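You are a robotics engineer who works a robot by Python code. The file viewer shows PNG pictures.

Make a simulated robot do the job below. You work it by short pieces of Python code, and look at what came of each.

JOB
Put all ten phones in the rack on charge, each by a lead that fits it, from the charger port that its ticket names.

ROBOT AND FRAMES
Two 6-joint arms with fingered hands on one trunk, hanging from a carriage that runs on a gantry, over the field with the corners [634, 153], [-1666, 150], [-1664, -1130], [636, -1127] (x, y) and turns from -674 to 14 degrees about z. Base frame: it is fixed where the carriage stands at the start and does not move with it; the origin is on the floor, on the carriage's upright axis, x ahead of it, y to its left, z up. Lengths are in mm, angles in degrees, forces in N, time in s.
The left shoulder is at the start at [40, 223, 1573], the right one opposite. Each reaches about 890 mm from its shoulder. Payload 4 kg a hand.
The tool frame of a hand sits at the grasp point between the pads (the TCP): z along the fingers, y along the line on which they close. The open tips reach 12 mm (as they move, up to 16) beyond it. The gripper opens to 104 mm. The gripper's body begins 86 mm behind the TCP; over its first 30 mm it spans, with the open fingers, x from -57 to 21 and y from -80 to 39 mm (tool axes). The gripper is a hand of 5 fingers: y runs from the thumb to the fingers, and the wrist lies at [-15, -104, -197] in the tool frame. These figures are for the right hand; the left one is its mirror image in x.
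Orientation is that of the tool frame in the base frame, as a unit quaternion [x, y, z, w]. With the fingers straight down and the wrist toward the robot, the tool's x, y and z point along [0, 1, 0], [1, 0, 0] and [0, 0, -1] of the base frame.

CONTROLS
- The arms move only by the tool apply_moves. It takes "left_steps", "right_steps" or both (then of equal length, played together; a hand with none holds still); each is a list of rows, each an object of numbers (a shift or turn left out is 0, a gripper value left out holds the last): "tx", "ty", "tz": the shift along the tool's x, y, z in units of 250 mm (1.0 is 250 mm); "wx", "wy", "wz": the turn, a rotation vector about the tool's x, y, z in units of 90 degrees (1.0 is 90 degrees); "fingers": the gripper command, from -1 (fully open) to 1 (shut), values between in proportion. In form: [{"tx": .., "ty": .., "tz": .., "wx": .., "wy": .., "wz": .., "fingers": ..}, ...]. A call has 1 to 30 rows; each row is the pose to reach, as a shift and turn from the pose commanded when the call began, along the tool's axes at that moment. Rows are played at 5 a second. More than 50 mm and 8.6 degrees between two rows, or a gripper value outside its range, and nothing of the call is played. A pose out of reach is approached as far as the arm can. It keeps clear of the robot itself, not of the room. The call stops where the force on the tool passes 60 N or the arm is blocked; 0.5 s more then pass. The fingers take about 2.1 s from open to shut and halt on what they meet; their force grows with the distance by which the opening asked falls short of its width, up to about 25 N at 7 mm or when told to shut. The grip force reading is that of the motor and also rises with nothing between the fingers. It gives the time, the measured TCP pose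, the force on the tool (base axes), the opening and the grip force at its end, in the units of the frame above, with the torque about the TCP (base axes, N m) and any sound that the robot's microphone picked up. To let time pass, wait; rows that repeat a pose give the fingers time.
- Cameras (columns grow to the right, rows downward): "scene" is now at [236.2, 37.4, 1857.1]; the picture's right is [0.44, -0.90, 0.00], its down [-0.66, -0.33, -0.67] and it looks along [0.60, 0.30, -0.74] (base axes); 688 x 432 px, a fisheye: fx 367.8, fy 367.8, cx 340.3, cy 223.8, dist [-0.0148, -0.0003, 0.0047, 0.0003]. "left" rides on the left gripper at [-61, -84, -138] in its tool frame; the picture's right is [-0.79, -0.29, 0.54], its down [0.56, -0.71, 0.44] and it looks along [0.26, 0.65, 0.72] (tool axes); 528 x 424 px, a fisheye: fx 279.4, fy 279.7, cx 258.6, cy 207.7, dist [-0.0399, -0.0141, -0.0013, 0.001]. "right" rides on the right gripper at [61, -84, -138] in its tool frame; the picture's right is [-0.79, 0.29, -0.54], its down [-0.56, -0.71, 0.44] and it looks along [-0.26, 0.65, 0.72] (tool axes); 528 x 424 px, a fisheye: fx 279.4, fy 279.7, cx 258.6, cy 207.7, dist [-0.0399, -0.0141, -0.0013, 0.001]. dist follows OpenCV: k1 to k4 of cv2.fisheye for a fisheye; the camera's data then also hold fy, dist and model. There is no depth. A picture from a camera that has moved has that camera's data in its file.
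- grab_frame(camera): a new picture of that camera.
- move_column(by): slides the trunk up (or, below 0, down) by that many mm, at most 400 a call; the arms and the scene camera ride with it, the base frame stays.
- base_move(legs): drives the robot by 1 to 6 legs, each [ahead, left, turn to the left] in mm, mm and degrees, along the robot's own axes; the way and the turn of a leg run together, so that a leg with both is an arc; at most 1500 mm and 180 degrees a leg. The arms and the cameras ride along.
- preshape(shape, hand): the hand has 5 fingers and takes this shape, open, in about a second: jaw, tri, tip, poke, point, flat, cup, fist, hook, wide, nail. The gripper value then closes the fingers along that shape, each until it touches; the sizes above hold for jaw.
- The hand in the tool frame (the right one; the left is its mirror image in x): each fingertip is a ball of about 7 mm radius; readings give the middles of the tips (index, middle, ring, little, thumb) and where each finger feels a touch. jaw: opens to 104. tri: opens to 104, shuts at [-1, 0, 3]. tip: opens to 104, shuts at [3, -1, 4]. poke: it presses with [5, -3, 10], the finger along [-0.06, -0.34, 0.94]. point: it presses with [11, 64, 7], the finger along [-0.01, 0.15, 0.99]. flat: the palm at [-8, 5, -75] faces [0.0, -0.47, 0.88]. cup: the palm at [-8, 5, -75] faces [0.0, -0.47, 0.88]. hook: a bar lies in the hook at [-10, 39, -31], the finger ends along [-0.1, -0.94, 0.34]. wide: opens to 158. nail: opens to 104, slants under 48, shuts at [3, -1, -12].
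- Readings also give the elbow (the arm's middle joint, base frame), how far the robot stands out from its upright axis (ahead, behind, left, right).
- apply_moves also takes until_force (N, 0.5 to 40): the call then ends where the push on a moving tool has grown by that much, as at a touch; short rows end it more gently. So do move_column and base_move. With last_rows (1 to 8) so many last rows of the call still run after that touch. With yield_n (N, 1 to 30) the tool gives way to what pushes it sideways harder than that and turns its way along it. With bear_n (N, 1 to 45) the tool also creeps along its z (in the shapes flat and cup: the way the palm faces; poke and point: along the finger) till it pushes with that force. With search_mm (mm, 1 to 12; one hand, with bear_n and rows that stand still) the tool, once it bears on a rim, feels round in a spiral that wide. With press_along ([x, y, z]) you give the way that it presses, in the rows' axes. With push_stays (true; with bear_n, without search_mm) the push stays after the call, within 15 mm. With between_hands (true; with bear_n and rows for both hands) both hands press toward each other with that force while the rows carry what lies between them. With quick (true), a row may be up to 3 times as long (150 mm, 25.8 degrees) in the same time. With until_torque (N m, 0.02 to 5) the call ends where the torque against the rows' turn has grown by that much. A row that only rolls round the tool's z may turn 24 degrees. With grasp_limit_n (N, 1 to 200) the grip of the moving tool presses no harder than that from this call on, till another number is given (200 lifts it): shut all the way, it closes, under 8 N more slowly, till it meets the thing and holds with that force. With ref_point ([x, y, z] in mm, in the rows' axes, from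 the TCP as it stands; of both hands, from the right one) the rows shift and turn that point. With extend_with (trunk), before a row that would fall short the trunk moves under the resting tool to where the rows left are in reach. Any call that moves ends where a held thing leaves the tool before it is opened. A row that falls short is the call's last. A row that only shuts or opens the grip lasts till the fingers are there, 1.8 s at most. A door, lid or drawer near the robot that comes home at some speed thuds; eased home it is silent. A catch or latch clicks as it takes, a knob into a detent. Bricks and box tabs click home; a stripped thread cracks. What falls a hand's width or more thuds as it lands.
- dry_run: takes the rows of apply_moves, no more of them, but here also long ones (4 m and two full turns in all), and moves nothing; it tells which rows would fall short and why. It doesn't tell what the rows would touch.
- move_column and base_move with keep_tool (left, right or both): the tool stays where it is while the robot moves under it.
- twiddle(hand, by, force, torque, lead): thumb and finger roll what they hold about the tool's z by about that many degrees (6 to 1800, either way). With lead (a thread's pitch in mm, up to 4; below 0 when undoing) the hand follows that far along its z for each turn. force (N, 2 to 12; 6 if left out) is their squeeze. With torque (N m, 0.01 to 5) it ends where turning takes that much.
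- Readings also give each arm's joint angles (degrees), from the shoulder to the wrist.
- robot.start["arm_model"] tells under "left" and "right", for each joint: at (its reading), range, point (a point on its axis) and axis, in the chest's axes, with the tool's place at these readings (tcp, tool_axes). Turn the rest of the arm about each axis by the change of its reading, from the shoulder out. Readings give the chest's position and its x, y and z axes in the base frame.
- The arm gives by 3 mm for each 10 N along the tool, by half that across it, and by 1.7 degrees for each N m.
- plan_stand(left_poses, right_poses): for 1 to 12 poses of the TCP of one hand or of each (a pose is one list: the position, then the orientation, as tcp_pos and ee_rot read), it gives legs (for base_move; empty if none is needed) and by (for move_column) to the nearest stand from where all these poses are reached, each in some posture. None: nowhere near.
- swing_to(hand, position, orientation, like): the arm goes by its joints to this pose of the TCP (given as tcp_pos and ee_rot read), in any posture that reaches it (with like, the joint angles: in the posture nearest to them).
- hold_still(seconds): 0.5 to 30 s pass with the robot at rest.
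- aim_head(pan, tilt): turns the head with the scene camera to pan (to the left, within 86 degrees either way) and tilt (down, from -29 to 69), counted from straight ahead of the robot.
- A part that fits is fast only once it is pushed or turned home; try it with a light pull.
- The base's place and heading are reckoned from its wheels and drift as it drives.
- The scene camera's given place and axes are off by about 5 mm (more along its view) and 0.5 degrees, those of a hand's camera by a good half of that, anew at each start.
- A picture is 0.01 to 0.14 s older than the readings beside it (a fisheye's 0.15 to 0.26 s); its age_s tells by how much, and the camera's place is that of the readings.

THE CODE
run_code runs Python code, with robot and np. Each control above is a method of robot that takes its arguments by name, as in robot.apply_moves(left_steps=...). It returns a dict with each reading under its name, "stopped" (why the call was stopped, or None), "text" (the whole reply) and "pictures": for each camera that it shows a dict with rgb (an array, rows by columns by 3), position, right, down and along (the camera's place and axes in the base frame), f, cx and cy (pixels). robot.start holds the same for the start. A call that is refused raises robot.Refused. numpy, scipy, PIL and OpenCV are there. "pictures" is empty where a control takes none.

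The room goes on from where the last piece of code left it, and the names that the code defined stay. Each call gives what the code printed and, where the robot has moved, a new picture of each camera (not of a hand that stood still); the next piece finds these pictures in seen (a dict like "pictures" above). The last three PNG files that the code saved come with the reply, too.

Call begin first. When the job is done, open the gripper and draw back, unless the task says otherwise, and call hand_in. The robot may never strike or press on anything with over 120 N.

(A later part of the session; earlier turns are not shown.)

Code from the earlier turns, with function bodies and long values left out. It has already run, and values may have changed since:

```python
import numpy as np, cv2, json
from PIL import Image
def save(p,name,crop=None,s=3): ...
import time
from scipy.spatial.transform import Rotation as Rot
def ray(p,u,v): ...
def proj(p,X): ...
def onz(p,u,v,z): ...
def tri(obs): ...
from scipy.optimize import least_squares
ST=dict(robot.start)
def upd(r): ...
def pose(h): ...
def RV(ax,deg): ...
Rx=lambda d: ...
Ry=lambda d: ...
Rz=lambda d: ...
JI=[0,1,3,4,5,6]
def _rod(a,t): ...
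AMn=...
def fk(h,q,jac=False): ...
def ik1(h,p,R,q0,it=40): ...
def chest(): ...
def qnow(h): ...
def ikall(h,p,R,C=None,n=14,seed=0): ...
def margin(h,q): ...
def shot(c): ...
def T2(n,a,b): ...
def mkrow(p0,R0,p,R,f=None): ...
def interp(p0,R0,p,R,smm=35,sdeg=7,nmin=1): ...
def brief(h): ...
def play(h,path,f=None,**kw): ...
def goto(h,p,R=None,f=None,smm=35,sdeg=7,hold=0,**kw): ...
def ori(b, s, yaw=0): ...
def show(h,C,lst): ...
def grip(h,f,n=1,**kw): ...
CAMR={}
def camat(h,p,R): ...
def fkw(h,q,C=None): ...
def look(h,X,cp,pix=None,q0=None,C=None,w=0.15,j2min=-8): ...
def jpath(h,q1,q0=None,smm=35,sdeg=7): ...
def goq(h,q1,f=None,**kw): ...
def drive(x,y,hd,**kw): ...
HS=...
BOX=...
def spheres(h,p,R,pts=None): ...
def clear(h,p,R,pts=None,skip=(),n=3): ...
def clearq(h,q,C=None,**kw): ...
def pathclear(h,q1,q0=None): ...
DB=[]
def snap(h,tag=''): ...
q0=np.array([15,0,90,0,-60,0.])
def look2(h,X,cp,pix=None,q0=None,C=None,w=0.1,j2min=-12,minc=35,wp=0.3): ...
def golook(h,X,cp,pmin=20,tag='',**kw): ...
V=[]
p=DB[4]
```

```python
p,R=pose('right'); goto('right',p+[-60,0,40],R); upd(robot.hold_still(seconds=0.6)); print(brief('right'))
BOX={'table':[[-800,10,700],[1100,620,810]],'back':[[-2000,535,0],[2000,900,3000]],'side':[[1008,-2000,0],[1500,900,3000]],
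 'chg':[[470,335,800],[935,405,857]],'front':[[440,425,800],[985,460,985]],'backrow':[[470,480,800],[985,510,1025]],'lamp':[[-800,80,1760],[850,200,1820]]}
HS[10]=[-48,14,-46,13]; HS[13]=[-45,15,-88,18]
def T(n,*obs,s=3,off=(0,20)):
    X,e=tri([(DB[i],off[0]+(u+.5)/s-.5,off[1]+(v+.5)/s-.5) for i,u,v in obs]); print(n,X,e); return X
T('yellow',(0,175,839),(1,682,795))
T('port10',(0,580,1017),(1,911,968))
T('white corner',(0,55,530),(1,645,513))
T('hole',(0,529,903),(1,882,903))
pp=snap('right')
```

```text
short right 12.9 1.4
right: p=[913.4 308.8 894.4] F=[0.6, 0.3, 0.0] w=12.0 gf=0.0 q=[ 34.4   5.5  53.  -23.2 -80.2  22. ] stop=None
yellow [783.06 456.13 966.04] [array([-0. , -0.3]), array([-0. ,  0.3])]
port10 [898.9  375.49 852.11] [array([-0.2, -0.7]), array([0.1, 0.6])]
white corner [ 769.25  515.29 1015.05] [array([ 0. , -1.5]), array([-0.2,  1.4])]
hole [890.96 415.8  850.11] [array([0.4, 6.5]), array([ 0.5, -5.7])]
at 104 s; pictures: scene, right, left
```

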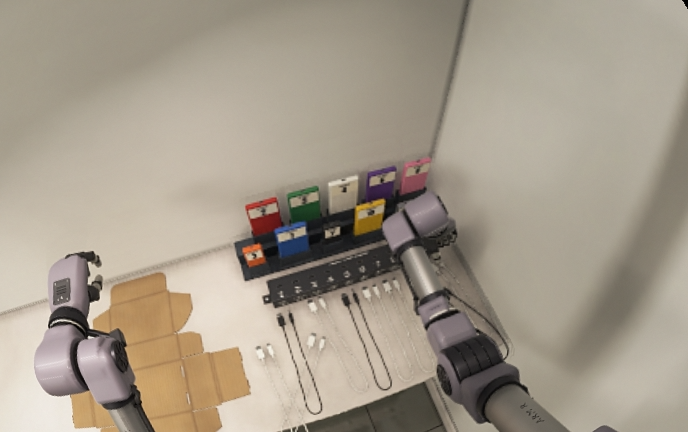

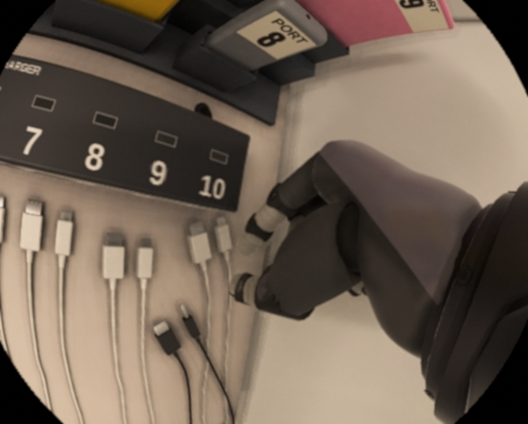

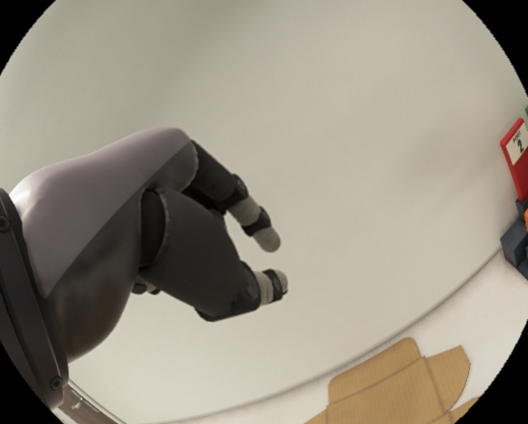

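```python
BOX['side'][0][0]=1000; BOX['table'][1][2]=818
def fchk(h,lim=4):
    F=np.linalg.norm(ST[h+'_contact_force'])
    if F>lim or ST.get(h+'_touch_now'): print('!!FORCE',h,ST[h+'_contact_force']); return False
    return True
_upd=upd
def upd(r):
    for h in('left','right'): 
        if h+'_tcp_pos' in r: ST[h+'_touch']=None
    for k,v in r.items():
        if k!='pictures': ST[k]=v
    return r
def sett(h,t=0.6): return upd(robot.hold_still(seconds=t))
V=[]
for X,cp,qq,pix in [([780,375,855],[760,300,1030],[30,0,80,0,-70,0],(150,150)),
                ([740,375,855],[720,250,1000],[10,0,80,-30,-50,80],(150,200)),
                ([760,375,855],[800,260,1020],[10,0,80,40,-60,-70],(150,200)),
                ([700,375,855],[780,300,1020],[10,0,80,60,-60,-110],(170,150)),
                ([620,375,855],[680,300,1010],[20,0,80,0,-60,0],(130,180)),
                ([560,350,830],[640,320,1020],[20,-10,80,0,-60,0],(110,200))]:
    p=golook('right',X,cp,q0=qq,pix=pix,minc=45,w=0.4); V.append(p)
    if not fchk('right'): break
ims=[p['rgb'] for p in V if p]
while len(ims)<6: ims.append(ims[0]*0)
Image.fromarray(np.vstack([np.hstack(ims[:3]),np.hstack(ims[3:6])])).save('a.png')
```

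```text
look right q [ 27.   2.  70. -23. -80.  15.] tcp [873. 309. 916.] cam [ 756.  295. 1039.] pix [120. 124.] [(43, 'chg', 'i0')]
  id 6 (24, 'chg', 'i0')
look right q [  9.  -3.  83. -40. -47.  42.] tcp [831. 322. 910.] cam [ 713.  244. 1007.] pix [ 88. 207.] [(43, 'chg', 't0')]
  id 7 (34, 'chg', 'i0')
look right q [ 19.  11.  85.  18. -65. -27.] tcp [841. 341. 913.] cam [ 799.  229. 1036.] pix [177. 171.] [(41, 'front', 'i2')]
  id 8 (27, 'chg', 'i0')
look right q [  19.    5.   93.   57.  -56. -140.] tcp [ 683.  424. 1046.] cam [ 789.  291. 1030.] pix [49. 62.] [(43, 'front', 'i0')]
  too close (6, 'front', 'i0')
look right q [ 21.  -9.  76. -35. -70.  26.] tcp [782. 323. 913.] cam [ 670.  285. 1036.] pix [ 20. 141.] [(42, 'chg', 'i0')]
  id 9 (29, 'chg', 'i0')
look right q [  26.  -11.   71.   -7. -103.   64.] tcp [649. 247. 881.] cam [ 640.  321. 1035.] pix [ 81. 167.] [(43, 'table', 'i0')]
  id 10 (27, 'chg', 'i0')
at 116 s; pictures: scene, right, a.png
```

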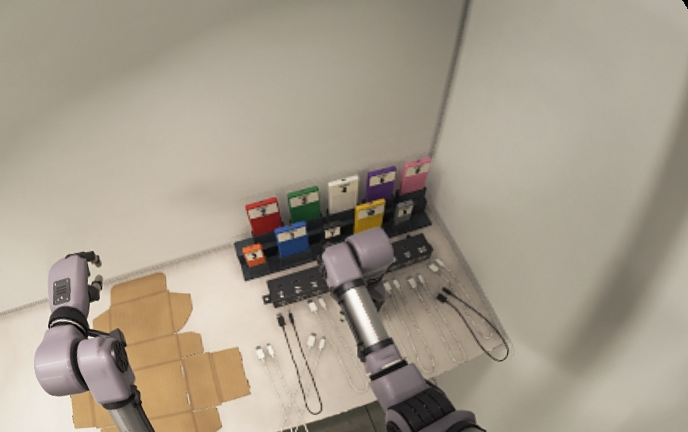

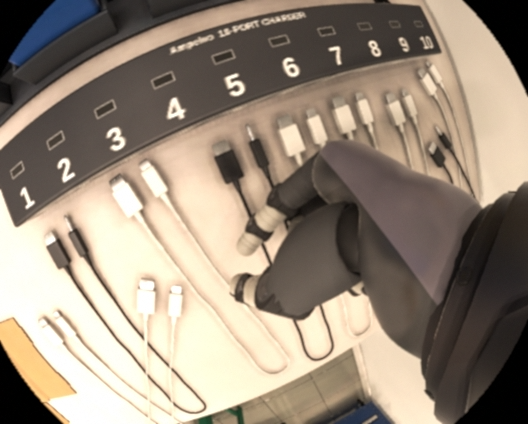

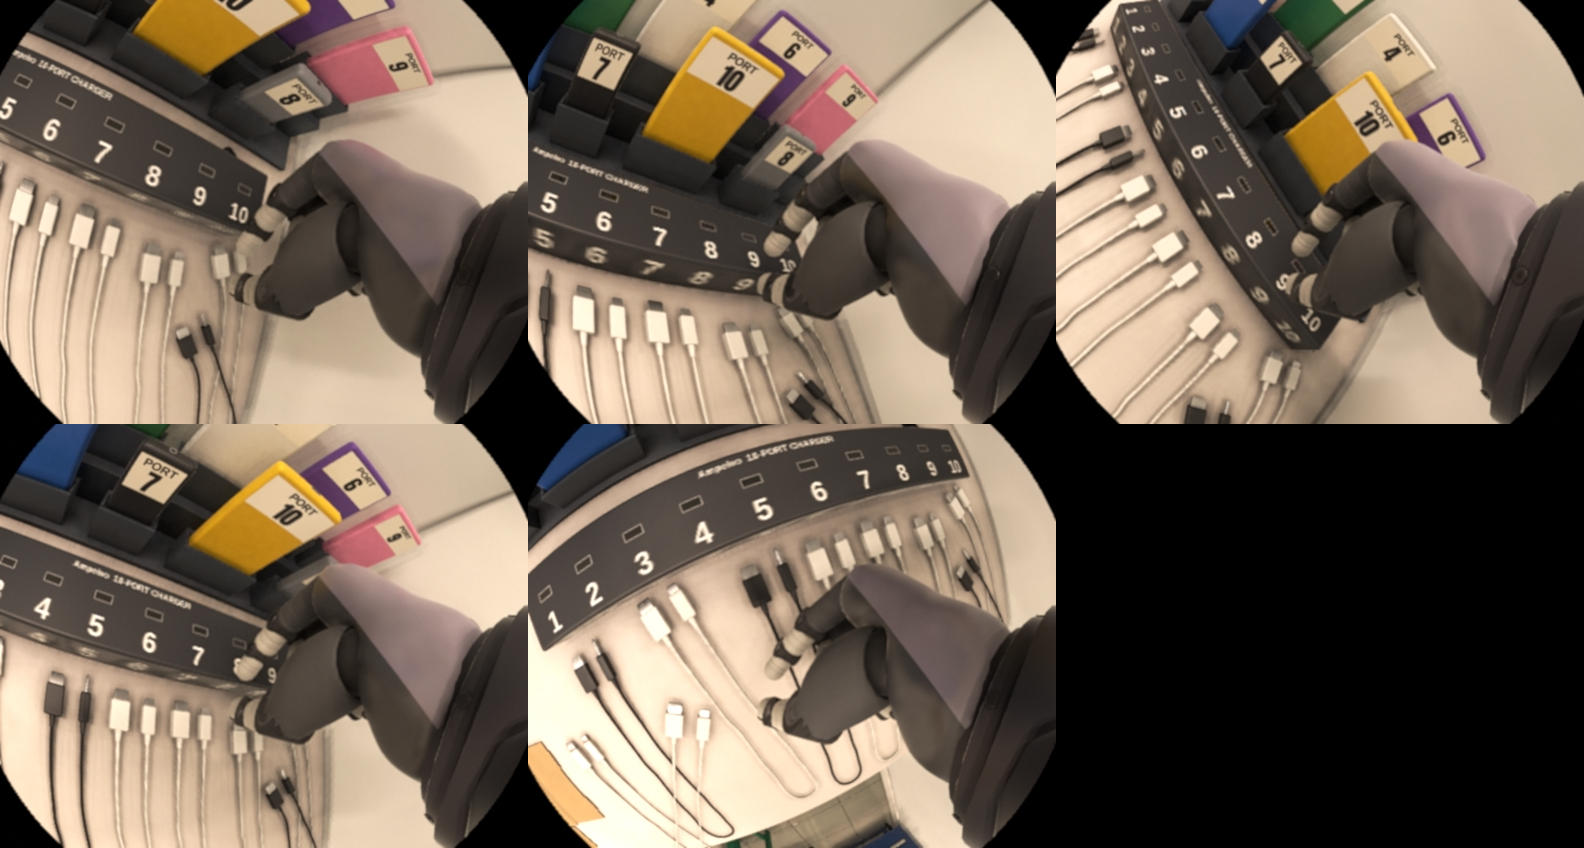

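```python
p,R=pose('right'); goto('right',p+[60,-60,120],R)
QPR=np.array([5,5,115,0,-70,0.]); print(pathclear('right',QPR),fkw('right',QPR)[0]); goq('right',QPR)
V=[]
for X,cp,qq,pix in [([540,375,855],[430,280,1040],[30,0,80,0,-70,0],(380,150)),
                ([540,375,855],[440,260,980],[10,0,80,30,-50,-60],(400,200)),
                ([560,375,855],[380,260,1000],[10,0,80,-30,-60,40],(380,200)),
                ([500,300,820],[470,290,975],[20,-5,80,20,-60,-20],(420,170)),
                ([460,260,820],[440,250,965],[20,-5,80,20,-60,-20],(420,170)),
                ([520,470,980],[470,400,1120],[40,-5,60,20,-60,-20],(420,170))]:
    p=golook('left',X,cp,q0=qq,pix=pix,minc=35,w=0.4); V.append(p)
    if not fchk('left'): break
ims=[p['rgb'] for p in V if p]
while len(ims)<6: ims.append(ims[0]*0)
Image.fromarray(np.vstack([np.hstack(ims[:3]),np.hstack(ims[3:6])])).save('a.png')
```

```text
short right 79.3 0.1
(94, 'chg', 'i1') [ 810.6   276.24 1009.01]
look left q [ 27. -12.  67.   9. -70.   4.] tcp [419. 333. 873.] cam [ 420.  282. 1039.] pix [368. 153.] [(34, 'chg', 'i0')]
  id 11 (34, 'chg', 'i0')
look left q [ 16. -12.  72.  14. -36.  -7.] tcp [409. 371. 867.] cam [416. 246. 986.] pix [422. 196.] [(33, 'front', 'i1')]
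goq off [ 20.4 -12.   70.3  12.3 -48.8  -3.5] [ 16. -12.  72.  14. -36.  -7.]
  id 12 (26, 'front', 'i2')
look left q [ 16.  -8.  75.  24. -51.  14.] tcp [411. 337. 862.] cam [ 383.  257. 1012.] pix [413. 211.] [(34, 'table', 't0')]
  id 13 (27, 'front', 'i2')
look left q [ 28. -12.  59.  -2. -47. -11.] tcp [378. 396. 863.] cam [412. 288. 994.] pix [500. 241.] [(32, 'table', 't0')]
  id 14 (25, 'table', 't0')
look left q [ 22. -12.  70.  17. -53. -47.] tcp [412. 365. 865.] cam [400. 234. 977.] pix [461. 252.] [(33, 'front', 'i2')]
  too close (16, 'front', 'i2')
look left q [ 54. -12.  34.  -4. -69.  20.] tcp [392. 432. 956.] cam [ 433.  404. 1121.] pix [421. 118.] [(33, 'back', 'i3')]
  id 15 (29, 'front', 'i1')
at 131 s; pictures: scene, right, left, a.png
```

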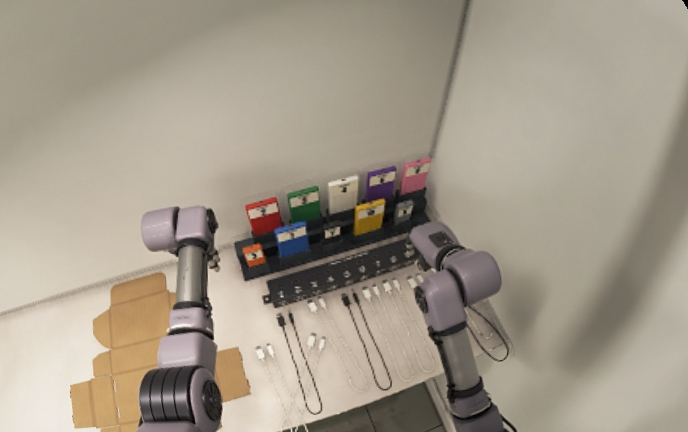

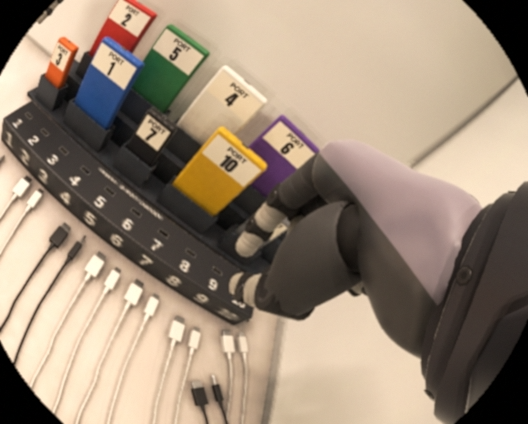

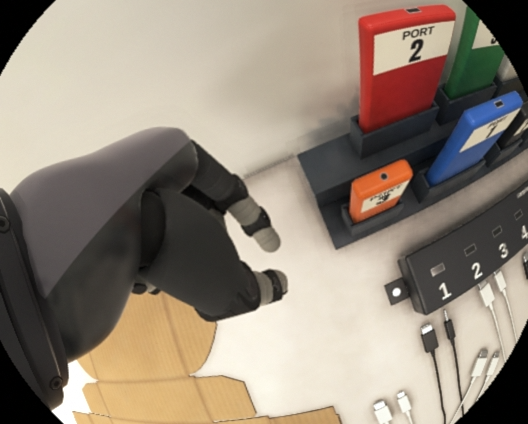

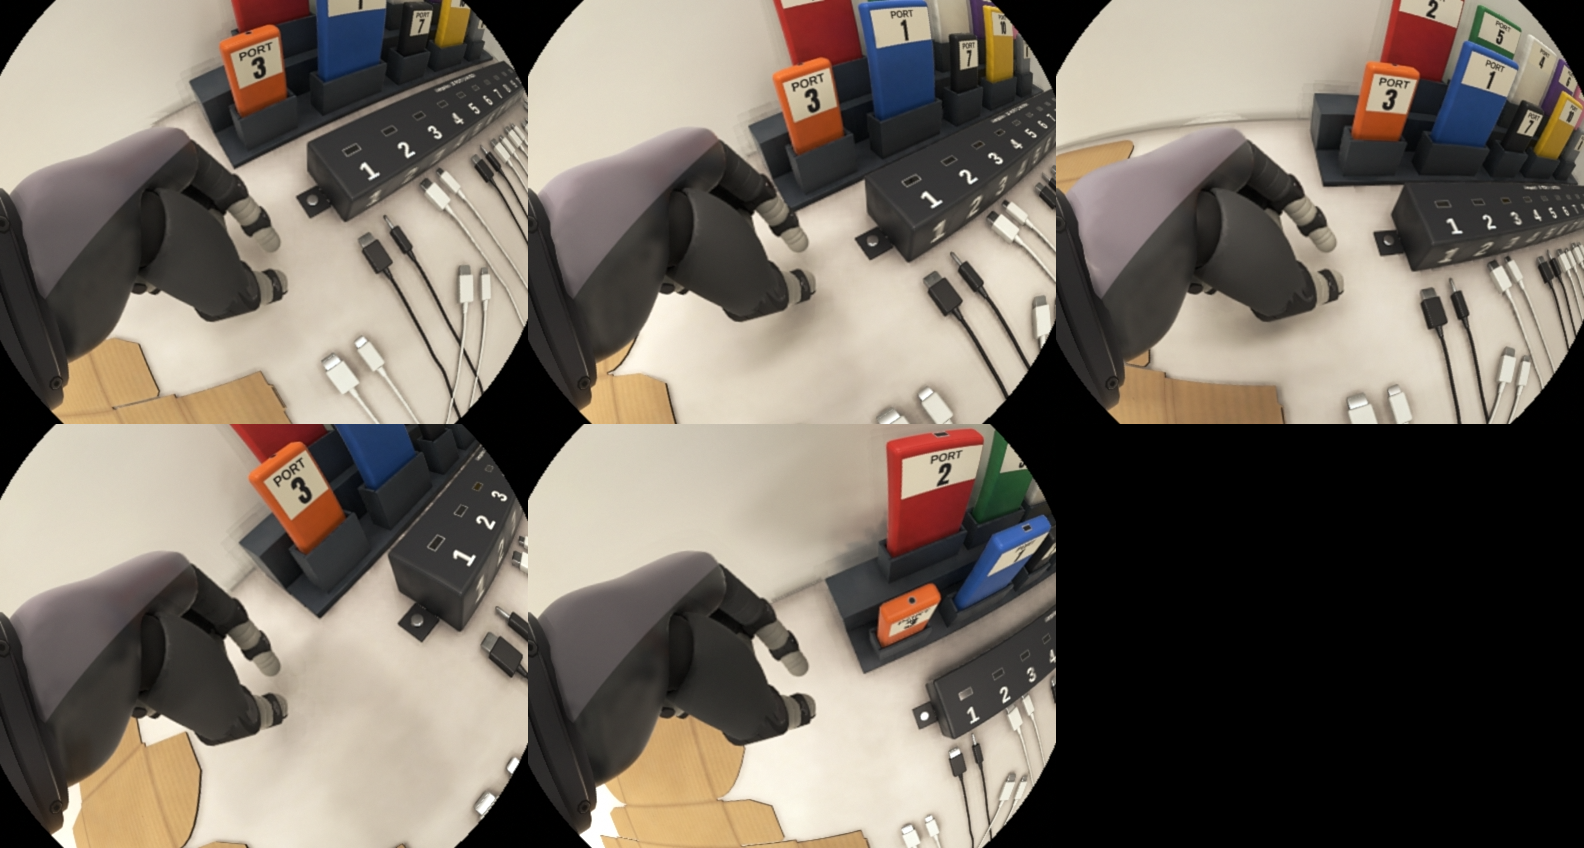

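```python
def warp(p,o,ex,ey,w,h,res):
    "image of the plane o+a*ex+b*ey centred on o; ey is up"
    nx,ny=int(round(w/res))|1,int(round(h/res))|1
    a=(np.arange(nx)-nx//2)*res; b=-(np.arange(ny)-ny//2)*res
    X=np.array(o,float)+a[None,:,None]*np.array(ex,float)+b[:,None,None]*np.array(ey,float)
    uv=proj(p,X).astype(np.float32)
    return cv2.remap(p['rgb'],uv[...,0],uv[...,1],cv2.INTER_CUBIC)
EX=np.array([1.,0,0]);EY=np.array([0,1.,0]);EZ=np.array([0,0,1.])
ims=[warp(DB[i],[710,368,855],EX,EY,480,56,0.33) for i in(1,2,3,6,7,9,10,11,12,15)]
Image.fromarray(np.vstack(ims)).save('a.png')
```

```text
at 131 s; pictures: a.png
```

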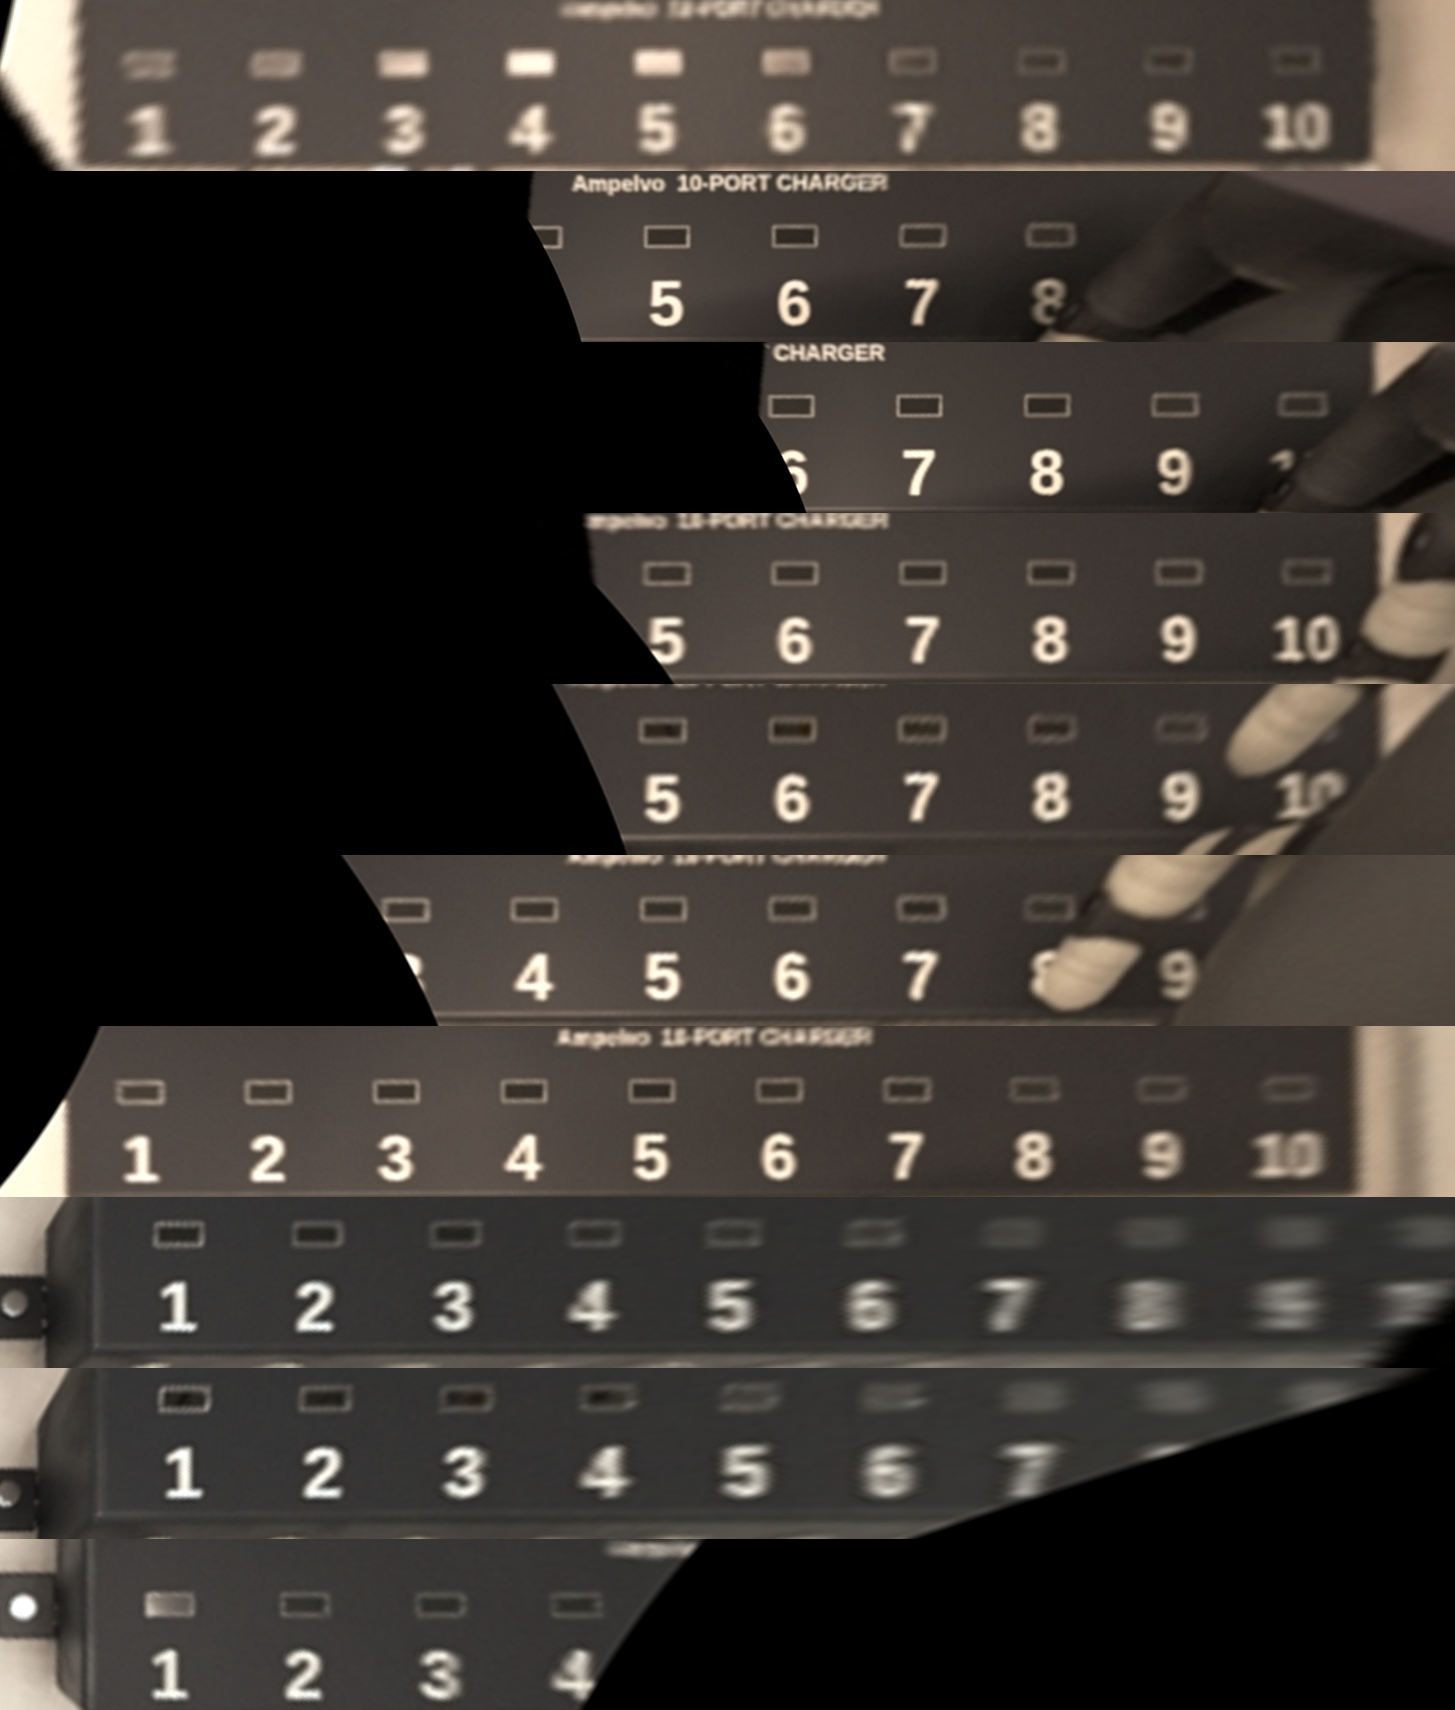

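```python
gray=lambda im:cv2.cvtColor(im,cv2.COLOR_RGB2GRAY).astype(np.float32)
RES=0.25
def mk_t(i,x,y,z=855,w=26,h=22):
    o=np.array([x,y,z],float)
    for _ in range(3):
        g=gray(warp(DB[i],o,EX,EY,w,h,RES)); m=np.clip(g-np.median(g)-0.3*(g.max()-np.median(g)),0,None)
        ys,xs=np.nonzero(m>0); o=o+[((xs.min()+xs.max())/2-g.shape[1]//2)*RES,-((ys.min()+ys.max())/2-g.shape[0]//2)*RES,0]
    return gray(warp(DB[i],o,EX,EY,w,h,RES)),o
TPL={}
for k,(i,x) in {1:(10,516),2:(10,558),3:(10,600),4:(10,642.5),5:(2,690),6:(2,732),7:(3,773),8:(3,815),9:(6,859),10:(6,901)}.items():
    TPL['d%d'%k],o=mk_t(i,x,352.5,w=26 if k==10 else 20,h=21)
tp,o=mk_t(2,690,374,w=22,h=14); tp=(tp+tp[::-1]+tp[:,::-1]+tp[::-1,::-1])/4
for k in range(1,11): TPL['p%d'%k]=tp
LM={}
for k in range(1,11):
    LM['d%d'%k]=[np.array([519.5+42*(k-1),353,855.]),EX,EY]; LM['p%d'%k]=[np.array([519.5+42*(k-1),375,855.]),EX,EY]
def match(p,name,win,X=None):
    o,ex,ey=LM[name]; o=o if X is None else X; t=TPL[name]; uv=proj(p,o)
    if not(6<uv[0]<p['rgb'].shape[1]-6 and 6<uv[1]<p['rgb'].shape[0]-6): return None
    J=np.array([proj(p,o+ex)-uv,proj(p,o+ey)-uv]); sv=np.linalg.svd(J)[1]
    if sv[1]<0.45: return None
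    # blur the template like the camera does
    Ji=np.linalg.inv(J.T); cov=Ji@Ji.T*0.5**2/RES**2
    t2=cv2.GaussianBlur(t,(0,0),max(.3,np.sqrt(max(cov[0,0]-1,0))),sigmaY=max(.3,np.sqrt(max(cov[1,1]-1,0))))
    g=gray(warp(p,o,ex,ey,t.shape[1]*RES+2*win,t.shape[0]*RES+2*win,RES)); r=cv2.matchTemplate(g,t2,cv2.TM_CCOEFF_NORMED)
    j,i=np.unravel_index(r.argmax(),r.shape)
    if j in(0,r.shape[0]-1) or i in(0,r.shape[1]-1): return None
    dx=(r[j,i-1]-r[j,i+1])/(2*(r[j,i-1]-2*r[j,i]+r[j,i+1])); dy=(r[j-1,i]-r[j+1,i])/(2*(r[j-1,i]-2*r[j,i]+r[j+1,i]))
    Y=o+ex*(i+dx-(r.shape[1]-1)/2)*RES-ey*(j+dy-(r.shape[0]-1)/2)*RES
    return proj(p,Y),float(r.max()),Y
OBS={}
for p in DB:
    if p['id']==4: continue
    d={}
    for k in range(1,11):
        X=LM['d%d'%k][0]+([0,0,9] if p['h']=='left' else 0)
        m=match(p,'d%d'%k,19,X)
        if m and m[1]>0.85:
            d['d%d'%k]=m[0]; m2=match(p,'p%d'%k,3,m[2]+[0,22,0])
            if m2 and m2[1]>0.75: d['p%d'%k]=m2[0]
    OBS[p['id']]=d; print(p['id'],p['h'],list(d))
```

```text
0 right ['d6', 'd7', 'd8', 'd9', 'p9', 'd10', 'p10']
1 right ['d2', 'd3', 'd4', 'd5', 'd6', 'd7', 'd8', 'p8', 'd9', 'p9', 'd10', 'p10']
2 right ['d5', 'p5', 'd6', 'p6', 'd7', 'p7', 'd8', 'p8']
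3 right ['d7', 'p7', 'd8', 'p8', 'd9', 'p9']
5 right ['d7', 'p7', 'd8', 'p8', 'd9', 'p9', 'd10', 'p10']
6 right ['d6', 'p6', 'd7', 'p7', 'd8', 'p8', 'd9', 'p9', 'd10', 'p10']
7 right ['d5', 'p5', 'd6', 'p6', 'd7', 'p7', 'd8', 'p8', 'd9', 'p9']
8 right ['d2', 'p2', 'd3', 'p3', 'd4', 'p4', 'd5', 'p5', 'd6', 'p6', 'd7', 'p7', 'd8', 'p8', 'd10']
9 right ['d4', 'p4', 'd5', 'p5', 'd6', 'p6', 'd7', 'p7', 'd9']
10 right ['d1', 'p1', 'd2', 'p2', 'd3', 'p3', 'd4', 'p4', 'd5', 'p5', 'd6', 'p6', 'd7', 'p7', 'd8', 'p8', 'd9']
11 left ['d1', 'p1', 'd2', 'p2', 'd3', 'p3', 'd4', 'p4']
12 left ['d1', 'p1', 'd2', 'p2', 'd3', 'p3', 'd4']
13 left ['d1', 'p1', 'd2', 'p2', 'd3', 'p3']
14 left ['d1', 'p1', 'd2', 'p2', 'd3', 'p3']
15 left ['d1', 'd2', 'p2', 'd3', 'p3', 'd4', 'p4']
at 131 s; pictures: none, as the robot has not moved
```

```python
for p in DB:
    tp,TR=p['tcp']; M=TR.T@np.array([p['right'],p['down'],p['along']]).T
    print(p['id'],p['h'],TR.T@(p['position']-tp),np.degrees(Rot.from_matrix(CAMR[p['h']].T@M).as_rotvec()),end=' | ')
    f=fkw(p['h'],p['q'],p['chest']); print(tp-f[0],np.degrees(Rot.from_matrix(TR@f[1].T).as_rotvec()))
```

```text
0 right [  58.69  -84.8  -135.65] [-0.09  0.11 -0.05] | [ 0.26  0.11 -0.38] [-0.   -0.08 -0.  ]
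1 right [  59.95  -85.85 -137.81] [0.09 0.19 0.06] | [ 0.77 -0.35 -2.45] [-0.18 -0.02  0.07]
2 right [  59.74  -84.64 -135.67] [ 0.01  0.15 -0.03] | [-0.76 -0.4  -0.67] [-0.08 -0.07 -0.04]
3 right [  60.62  -85.09 -137.29] [-0.12  0.2   0.03] | [-0.07 -0.89 -1.65] [0.02 0.04 0.01]
4 right [  61.62  -84.46 -137.46] [-0.17  0.12  0.1 ] | [1.16 0.27 0.25] [ 0.03 -0.06  0.15]
5 right [  59.18  -83.96 -135.93] [ 0.11  0.21 -0.07] | [-0.72  0.26 -0.53] [-0.02 -0.01 -0.1 ]
6 right [  60.4   -83.84 -135.82] [-0.06  0.17 -0.01] | [-0.5  -0.24 -0.29] [-0.01  0.01 -0.06]
7 right [  60.31  -84.74 -137.57] [0.14 0.09 0.13] | [-0.05 -0.05 -0.18] [-0.04 -0.11 -0.07]
8 right [  62.03  -84.64 -138.21] [0.01 0.13 0.13] | [ 0.21  0.24 -1.72] [-0.09 -0.07  0.08]
9 right [  61.77  -83.88 -137.57] [-0.07  0.26 -0.1 ] | [-0.17 -0.51 -0.45] [ 0.09  0.15 -0.05]
10 right [  60.76  -83.24 -136.36] [-0.22  0.11 -0.01] | [ 0.01  0.11 -1.29] [-0.01 -0.1   0.  ]
11 left [ -61.37  -84.05 -138.07] [-0.04 -0.    0.06] | [-0.38 -0.95 -1.54] [-0.15 -0.1   0.03]
12 left [ -62.12  -83.95 -137.33] [-0.17 -0.   -0.1 ] | [-0.49  0.31  0.19] [ 0.03 -0.16 -0.11]
13 left [ -61.23  -84.51 -138.23] [ 0.13  0.19 -0.16] | [-1.    0.13 -0.97] [-0.13  0.01 -0.05]
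14 left [ -60.84  -85.98 -137.62] [-0.11  0.15 -0.02] | [0.   0.8  0.27] [-0.02  0.07  0.04]
15 left [ -59.89  -84.45 -140.83] [-0.1   0.29 -0.12] | [-0.17 -0.41 -1.36] [-0.    0.08 -0.04]
at 131 s; pictures: none, as the robot has not moved
```

```python
CAMP={'left':np.array([-61,-84,-138.]),'right':np.array([61,-84,-138.])}
for h in('left','right'):
    CAMR[h]=Rot.from_matrix([p['tcp'][1].T@np.array([p['right'],p['down'],p['along']]).T for p in DB if p['h']==h]).mean().as_matrix()
for p in DB:
    if 'raw' not in p: p['raw']=(np.array(p['position']),Rot.from_matrix(np.array([p['right'],p['down'],p['along']]).T).as_matrix())
CAL={h:dict(he=np.zeros(6),dq=np.zeros(6),b=np.zeros(3)) for h in('left','right')}
def corr_pose(h,q,C,p,R,cal):
    "true pose of something riding with the tool"
    if np.any(cal['dq']):
        a,A,_=fkw(h,q,C); b,B,_=fkw(h,q+cal['dq'],C); D=B@A.T; p=b+D@(p-a); R=D@R
    return p+C[1]@cal['b'],R
def ccam(p,cal=None):
    h=p['h']; cal=CAL[h] if cal is None else cal
    c,M=corr_pose(h,p['q'],p['chest'],*p['raw'],cal)
    c=c+M@CAMR[h].T@cal['he'][:3]; M=M@Rot.from_rotvec(np.radians(cal['he'][3:])).as_matrix()
    d=dict(p); d.update(position=c,right=M[:,0],down=M[:,1],along=M[:,2]); return d
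def run_ba(sq,sb,verbose=True):
    def unpack(x):
        cal={h:dict(he=x[15*i:15*i+6],dq=x[15*i+6:15*i+12]*sq,b=x[15*i+12:15*i+15]*sb) for i,h in enumerate(('left','right'))}
        o=x[30:33]; R=Rot.from_rotvec(np.radians([0,x[33],x[34]])).as_matrix(); L={}
        for k in range(1,11):
            L['p%d'%k]=o+R@[x[35]*(k-1),0,0]; L['d%d'%k]=o+R@[x[35]*(k-1)+x[36+2*(k-1)],-22+x[37+2*(k-1)],0]
        return cal,L
    def res(x,det=False):
        cal,L=unpack(x); r=[];D={}
        for i,d in OBS.items():
            if not d: continue
            c=ccam(DB[i],cal[DB[i]['h']]); e=proj(c,np.array([L[n] for n in d]))-np.array(list(d.values())); r.append(e.ravel()/0.4); D[i]=e
        if det: return D
        return np.r_[np.concatenate(r),x[0:3]/3,x[3:6]/.3,x[15:18]/3,x[18:21]/.3,x[6:15],x[21:30],x[36:]/3]
    x0=np.zeros(56); x0[30:33]=[519.5,375,855]; x0[35]=42
    s=least_squares(res,x0,loss='soft_l1'); cal,L=unpack(s.x); D=res(s.x,True)
    print('rms',np.sqrt(np.mean(np.concatenate([e.ravel() for e in D.values()])**2)),s.x[30:36])
    for h in cal: print(h,cal[h])
    if verbose: print({i:np.round(e.mean(0),1).tolist() for i,e in D.items()})
    return cal,L
run_ba(0,0); run_ba(0,5); cal,L=run_ba(0.3,2)
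```

```text
rms 0.6460460856328225 [518.91 376.32 863.13   0.09  -0.21  41.95]
left {'he': array([ 1.7 ,  2.76,  4.12, -0.71, -0.16, -0.04]), 'dq': array([-0., -0.,  0.,  0.,  0., -0.]), 'b': array([0., 0., 0.])}
right {'he': array([ 0.33, -3.01, -6.14, -0.03,  0.05,  0.37]), 'dq': array([-0., -0., -0.,  0.,  0., -0.]), 'b': array([ 0., -0., -0.])}
{0: [0.0, -0.3], 1: [0.1, -0.4], 2: [-0.2, -1.3], 3: [0.8, -0.2], 5: [-1.7, -0.3], 6: [-1.4, 0.2], 7: [0.5, -0.0], 8: [-0.0, 0.1], 9: [0.4, 0.8], 10: [-0.0, 0.4], 11: [0.4, -0.1], 12: [0.5, 0.4], 13: [-0.1, 0.8], 14: [-0.7, -0.5], 15: [-0.4, -0.6]}
rms 0.6114232158921173 [517.27 375.88 864.17   0.07  -0.18  41.86]
left {'he': array([ 5.98,  3.63,  5.6 , -0.13,  0.12,  0.07]), 'dq': array([-0.,  0.,  0.,  0.,  0.,  0.]), 'b': array([-0.55, -1.79,  0.68])}
right {'he': array([ 0.19, -2.83, -6.24, -0.04,  0.03,  0.37]), 'dq': array([-0.,  0., -0., -0.,  0., -0.]), 'b': array([-0.26,  2.23,  0.95])}
{0: [-0.1, -0.3], 1: [0.1, -0.4], 2: [-0.2, -1.2], 3: [0.7, -0.1], 5: [-1.8, -0.3], 6: [-1.4, 0.2], 7: [0.5, -0.0], 8: [-0.1, 0.2], 9: [0.4, 0.9], 10: [0.1, 0.2], 11: [-0.0, 0.0], 12: [0.5, 0.3], 13: [0.1, -0.1], 14: [-0.3, -0.2], 15: [-0.3, -0.0]}
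rms 0.4708771217376965 [517.41 372.53 863.03  -0.01   0.01  42.  ]
left {'he': array([ 5.57,  3.02,  4.97,  0.23,  0.1 , -0.14]), 'dq': array([-0.12,  0.  ,  0.23,  0.05, -1.05,  0.06]), 'b': array([ 0.19, -0.86, -0.62])}
right {'he': array([-1.41, -3.36, -6.01,  0.12, -0.13,  0.26]), 'dq': array([-0.28, -0.23,  0.38, -0.36, -0.27,  0.05]), 'b': array([-0.27,  0.89,  0.7 ])}
{0: [0.1, -0.3], 1: [0.0, -0.1], 2: [0.0, -0.7], 3: [2.0, 0.4], 5: [-0.6, -0.1], 6: [-1.0, 0.1], 7: [-0.0, -0.2], 8: [0.2, 0.1], 9: [-0.1, 0.6], 10: [0.1, 0.1], 11: [0.1, -0.0], 12: [0.2, 0.2], 13: [-0.1, -0.1], 14: [-0.2, -0.1], 15: [-0.1, -0.0]}
at 131 s; pictures: none, as the robot has not moved
```

```python
CAL.update(cal)
for n in L: LM[n][0]=L[n]
def label(im,t,xy=(3,14),col=(255,0,0),sc=0.5):
    im=np.ascontiguousarray(im); cv2.putText(im,t,xy,cv2.FONT_HERSHEY_SIMPLEX,sc,col,1,cv2.LINE_AA); return im
def grid(im,o,res,step=10,ax=(0,1)):
    im=np.ascontiguousarray(im); H,W=im.shape[:2]
    for x in range(int(np.ceil((o[ax[0]]-W/2*res)/step))*step,int(o[ax[0]]+W/2*res)+1,step):
        u=int(round(W//2+(x-o[ax[0]])/res)); cv2.line(im,(u,0),(u,6),(255,0,0),1)
        if x%(2*step)==0: label(im,str(x),(u-12,18),sc=.4)
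    for y in range(int(np.ceil((o[ax[1]]-H/2*res)/step))*step,int(o[ax[1]]+H/2*res)+1,step):
        v=int(round(H//2-(y-o[ax[1]])/res)); cv2.line(im,(0,v),(6,v),(255,0,0),1)
        if y%(2*step)==0: label(im,str(y),(8,v+4),sc=.4)
    return im
def top(i,x,y,z,w,h,res=0.2,step=10):
    p=DB[i] if isinstance(i,int) else i
    return grid(warp(ccam(p),[x,y,z],EX,EY,w,h,res),[x,y,z],res,step)
def T(n,*obs,s=3,off=(0,20)):
    X,e=tri([(ccam(DB[i]),off[0]+(u+.5)/s-.5,off[1]+(v+.5)/s-.5) for i,u,v in obs]); print(n,X,e); return X
T('A7 corner',(2,598,800),(3,204,743),s=3.5)
T('A7 corner',(2,683,924),(3,294,905),s=3.5)
Image.fromarray(np.vstack([top(i,x,305,826,300,60) for i,x in((10,620),(2,780),(3,800),(5,800),(9,780))])).save('a.png')
```

```text
A7 corner [768.29 309.47 823.8 ] [array([ 0. , -0.1]), array([-0. ,  0.1])]
A7 corner [784.03 287.42 831.36] [array([ 0. , -0.4]), array([-0. ,  0.5])]
at 131 s; pictures: a.png
```

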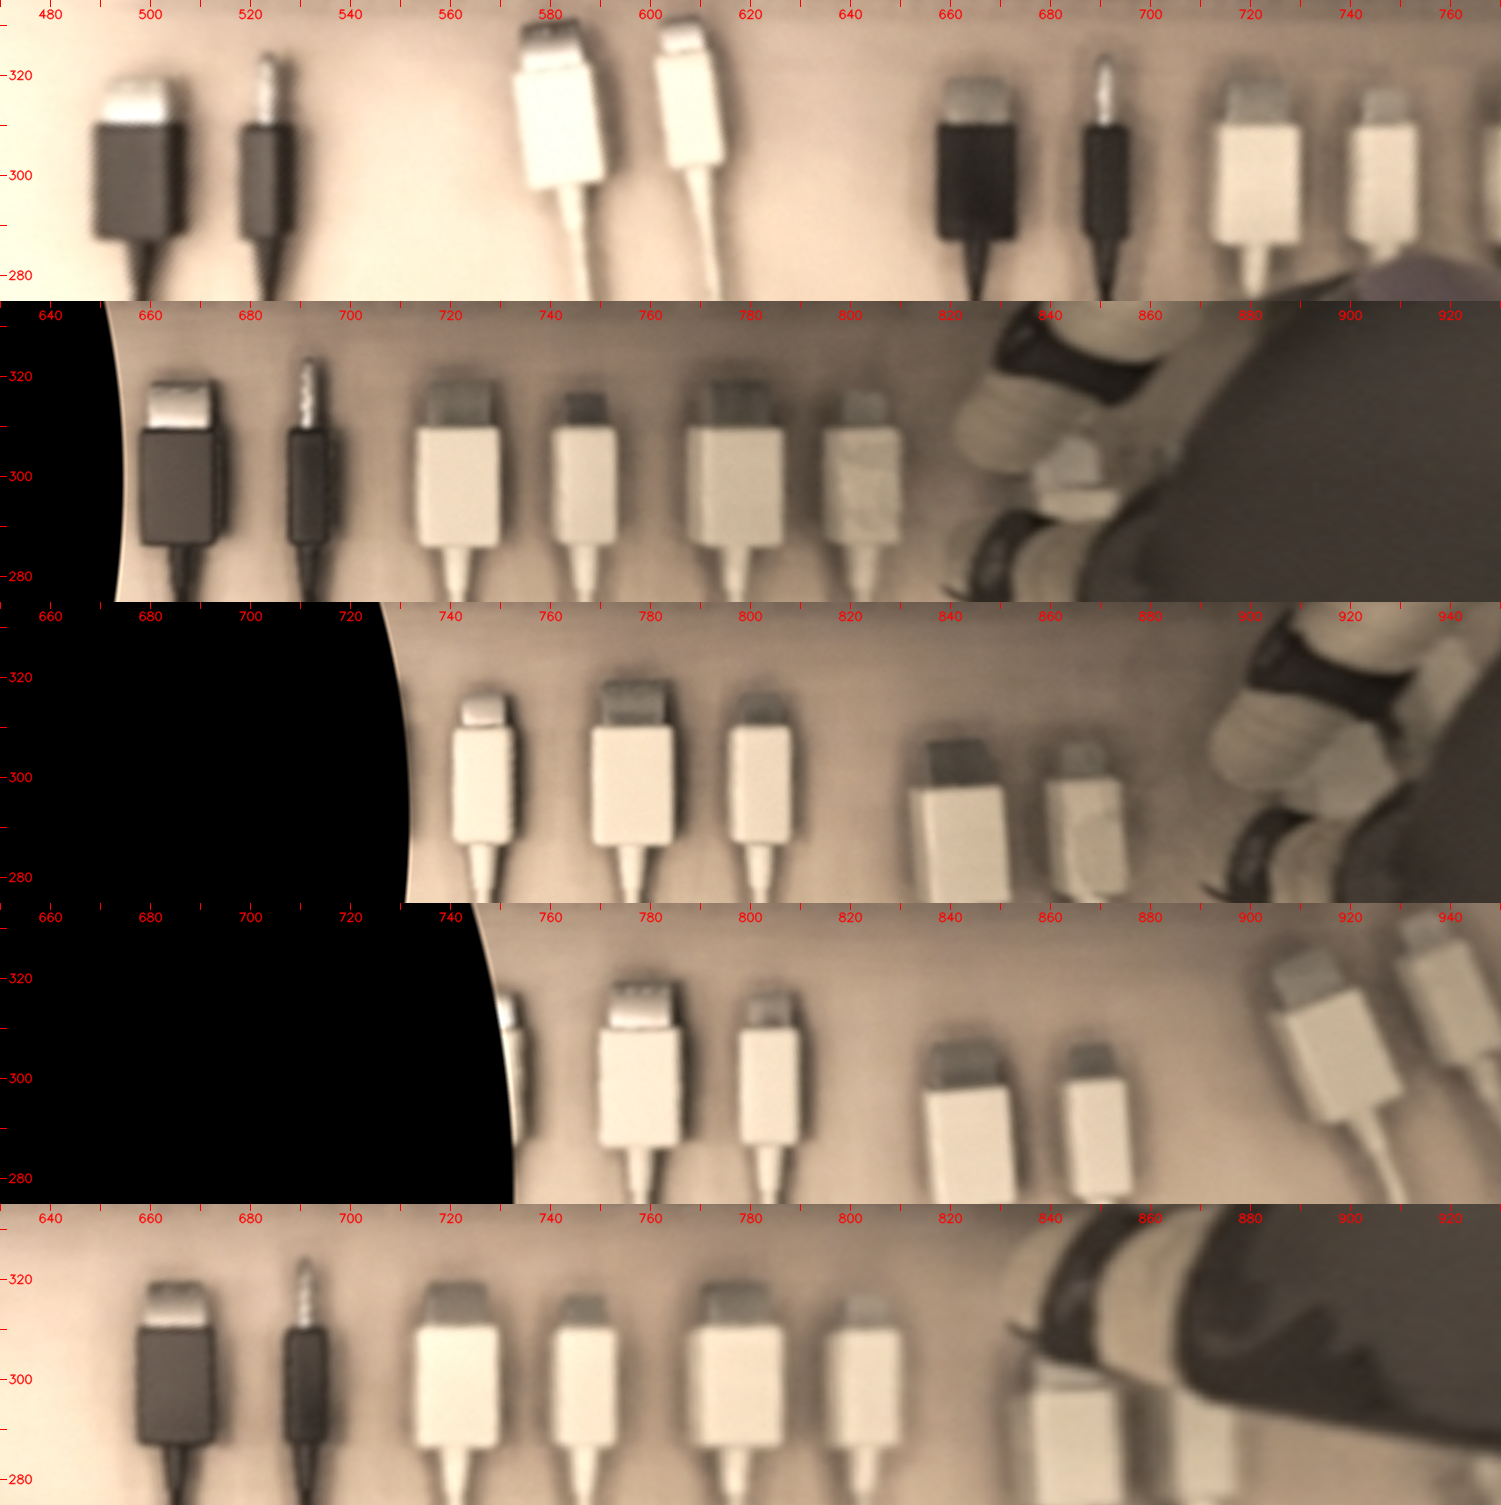

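```python
q=look2('left',[540,375,863],[425,280,1030],q0=[27,-10,67,9,-70,4],pix=(390,170),minc=35,w=0.4,j2min=-10); print(pathclear('left',q))
p,R=pose('left'); goto('left',p+[0,-80,20],R); print(pathclear('left',q)); goq('left',q); sett('left')
def obs_of(p,win=3,thr=0.8,names=None):
    c=ccam(p); d={}
    for n in (names or LM):
        if n not in TPL: continue
        m=match(c,n,win)
        if m and m[1]>thr: d[n]=m[0]
    return d
def fit_shift(p,d):
    c=ccam(p); X=np.array([LM[n][0] for n in d]); U=np.array(list(d.values()))
    s=least_squares(lambda t:(proj(c,X-t)-U).ravel(),np.zeros(3),loss='soft_l1',f_scale=.5); return s.x,np.sqrt(np.mean(s.fun**2))
p,R=pose('left'); cum=np.zeros(3); ref=None
for st in [[0,0,0],[0,0,0],[1,0,0],[1,0,0],[1,0,0],[-1,0,0],[-1,0,0],[-1,0,0],[0,1,0],[0,1,0],[0,-2,0],[0,0,2],[0,0,-2],[0,0,0]]:
    cum+=st; upd(robot.apply_moves(left_steps=[mkrow(p,R,p+st,R)]*2)); sett('left',0.5); s=snap('left'); d=obs_of(s); t,e=fit_shift(s,d); DB.pop()
    v=np.array([pose('left')[0],s['position'],s['position']+t])
    if ref is None: ref=v.copy()
    print(cum,'tcp',v[0]-ref[0],'cam',v[1]-ref[1],'vis',v[2]-ref[2],len(d),round(e,2))
```

```text
look left q [ 26. -10.  66.  15. -65.   4.] tcp [419. 339. 865.] cam [ 405.  283. 1028.] pix [381. 160.] [(34, 'chg', 'i0')]
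(17, 'front', 'i1')
(30, 'front', 'i2')
Traceback (most recent call last):
  File "code25", line 16, in <module>
    cum+=st; upd(robot.apply_moves(left_steps=[mkrow(p,R,p+st,R)]*2)); sett('left',0.5); s=snap('left'); d=obs_of(s); t,e=fit_shift(s,d); DB.pop()
                                                                                                           ~~~~~~^^^
  File "code25", line 5, in obs_of
    c=ccam(p); d={}
  File "code23", line 15, in ccam
    c,M=corr_pose(h,p['q'],p['chest'],*p['raw'],cal)
                                       ~^^^^^^^
KeyError: 'raw'
at 135 s; pictures: scene, left
```

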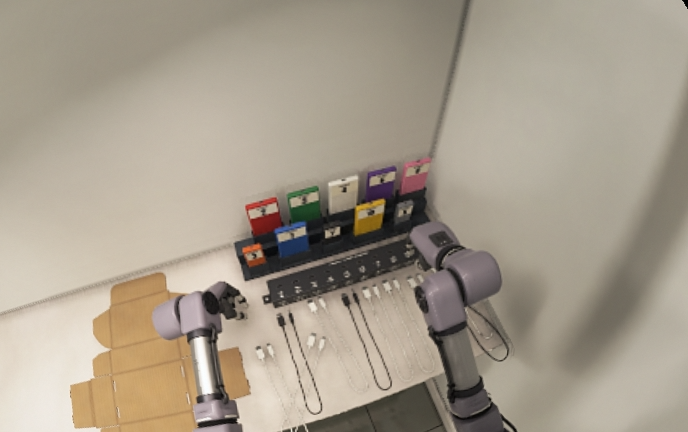

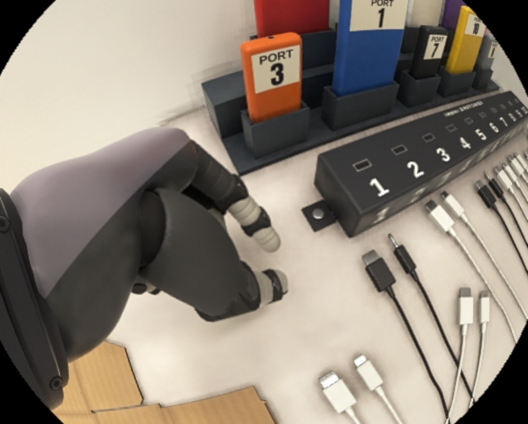

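```python
DB.pop()
def snap(h,tag=''):
    r=robot.grab_frame(camera=h); p=dict(r['pictures'][h])
    p['h']=h;p['tag']=tag;p['tcp']=pose(h) if h!='scene' else None;p['chest']=chest();p['q']=qnow(h) if h!='scene' else None
    p['raw']=(np.array(p['position']),Rot.from_matrix(np.array([p['right'],p['down'],p['along']]).T).as_matrix())
    DB.append(p); p['id']=len(DB)-1; return p
p,R=pose('left'); cum=np.zeros(3); ref=None; t0=time.time()
for st in [[0,0,0],[0,0,0],[1,0,0],[1,0,0],[1,0,0],[-1,0,0],[-1,0,0],[-1,0,0],[0,1,0],[0,1,0],[0,-2,0],[0,0,2],[0,0,-2],[0,0,0]]:
    cum+=st; upd(robot.apply_moves(left_steps=[mkrow(p,R,p+st,R)]*2)); sett('left',0.5); s=snap('left'); d=obs_of(s); t,e=fit_shift(s,d); DB.pop()
    v=np.array([pose('left')[0],s['position'],s['position']+t])
    if ref is None: ref=v.copy()
    print(cum,'tcp',v[0]-ref[0],'cam',v[1]-ref[1],'vis',v[2]-ref[2],len(d),round(e,2))
print(time.time()-t0)
```

```text
[0. 0. 0.] tcp [0. 0. 0.] cam [0. 0. 0.] vis [0. 0. 0.] 7 0.08
[0. 0. 0.] tcp [0. 0. 0.] cam [0. 0. 0.] vis [ 0.03 -0.   -0.01] 7 0.07
[1. 0. 0.] tcp [ 0.7  1.1 -0.3] cam [ 0.9  0.1 -0.7] vis [0.88 0.13 0.3 ] 7 0.1
[2. 0. 0.] tcp [ 0.7  1.2 -0.2] cam [ 0.9  0.1 -0.7] vis [1.07 0.2  0.16] 8 0.12
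[3. 0. 0.] tcp [ 2.6  0.3 -1.1] cam [ 1.3 -0.8 -1.3] vis [ 1.83 -0.25  0.5 ] 7 0.14
[2. 0. 0.] tcp [1.  0.1 0.2] cam [ 0.6  0.2 -1.7] vis [ 1.07 -0.43  0.49] 7 0.06
[1. 0. 0.] tcp [0.4 1.3 0.1] cam [-0.5  0.4 -1.4] vis [ 0.12 -0.23  0.23] 7 0.07
[0. 0. 0.] tcp [-1.5 -0.2  0.1] cam [-0.8 -0.2 -1.8] vis [-1.27 -0.13  0.15] 7 0.09
[0. 1. 0.] tcp [-1.2  0.2  0.5] cam [-1.6 -0.6 -1.4] vis [-1.02  0.79 -0.08] 7 0.08
[0. 2. 0.] tcp [-0.3  2.7  0.3] cam [-0.5  1.9  0.5] vis [-0.63  1.62  0.05] 7 0.1
[0. 0. 0.] tcp [ 0.1 -0.1 -0.3] cam [-2.7 -0.8 -1.2] vis [-1.18 -0.16  0.29] 7 0.08
[0. 0. 2.] tcp [ 0.5 -0.1  2.1] cam [-0.7 -1.2  1.5] vis [-0.3  -0.43  1.92] 8 0.09
[0. 0. 0.] tcp [-1.3  0.5 -0.6] cam [-1.8 -2.5 -1.2] vis [-0.7  -1.7  -0.16] 7 0.1
[0. 0. 0.] tcp [-1.3  0.6 -0.6] cam [-1.8 -2.5 -1.2] vis [-0.63 -1.66 -0.17] 7 0.09
31.20964503288269
at 149 s; pictures: scene
```

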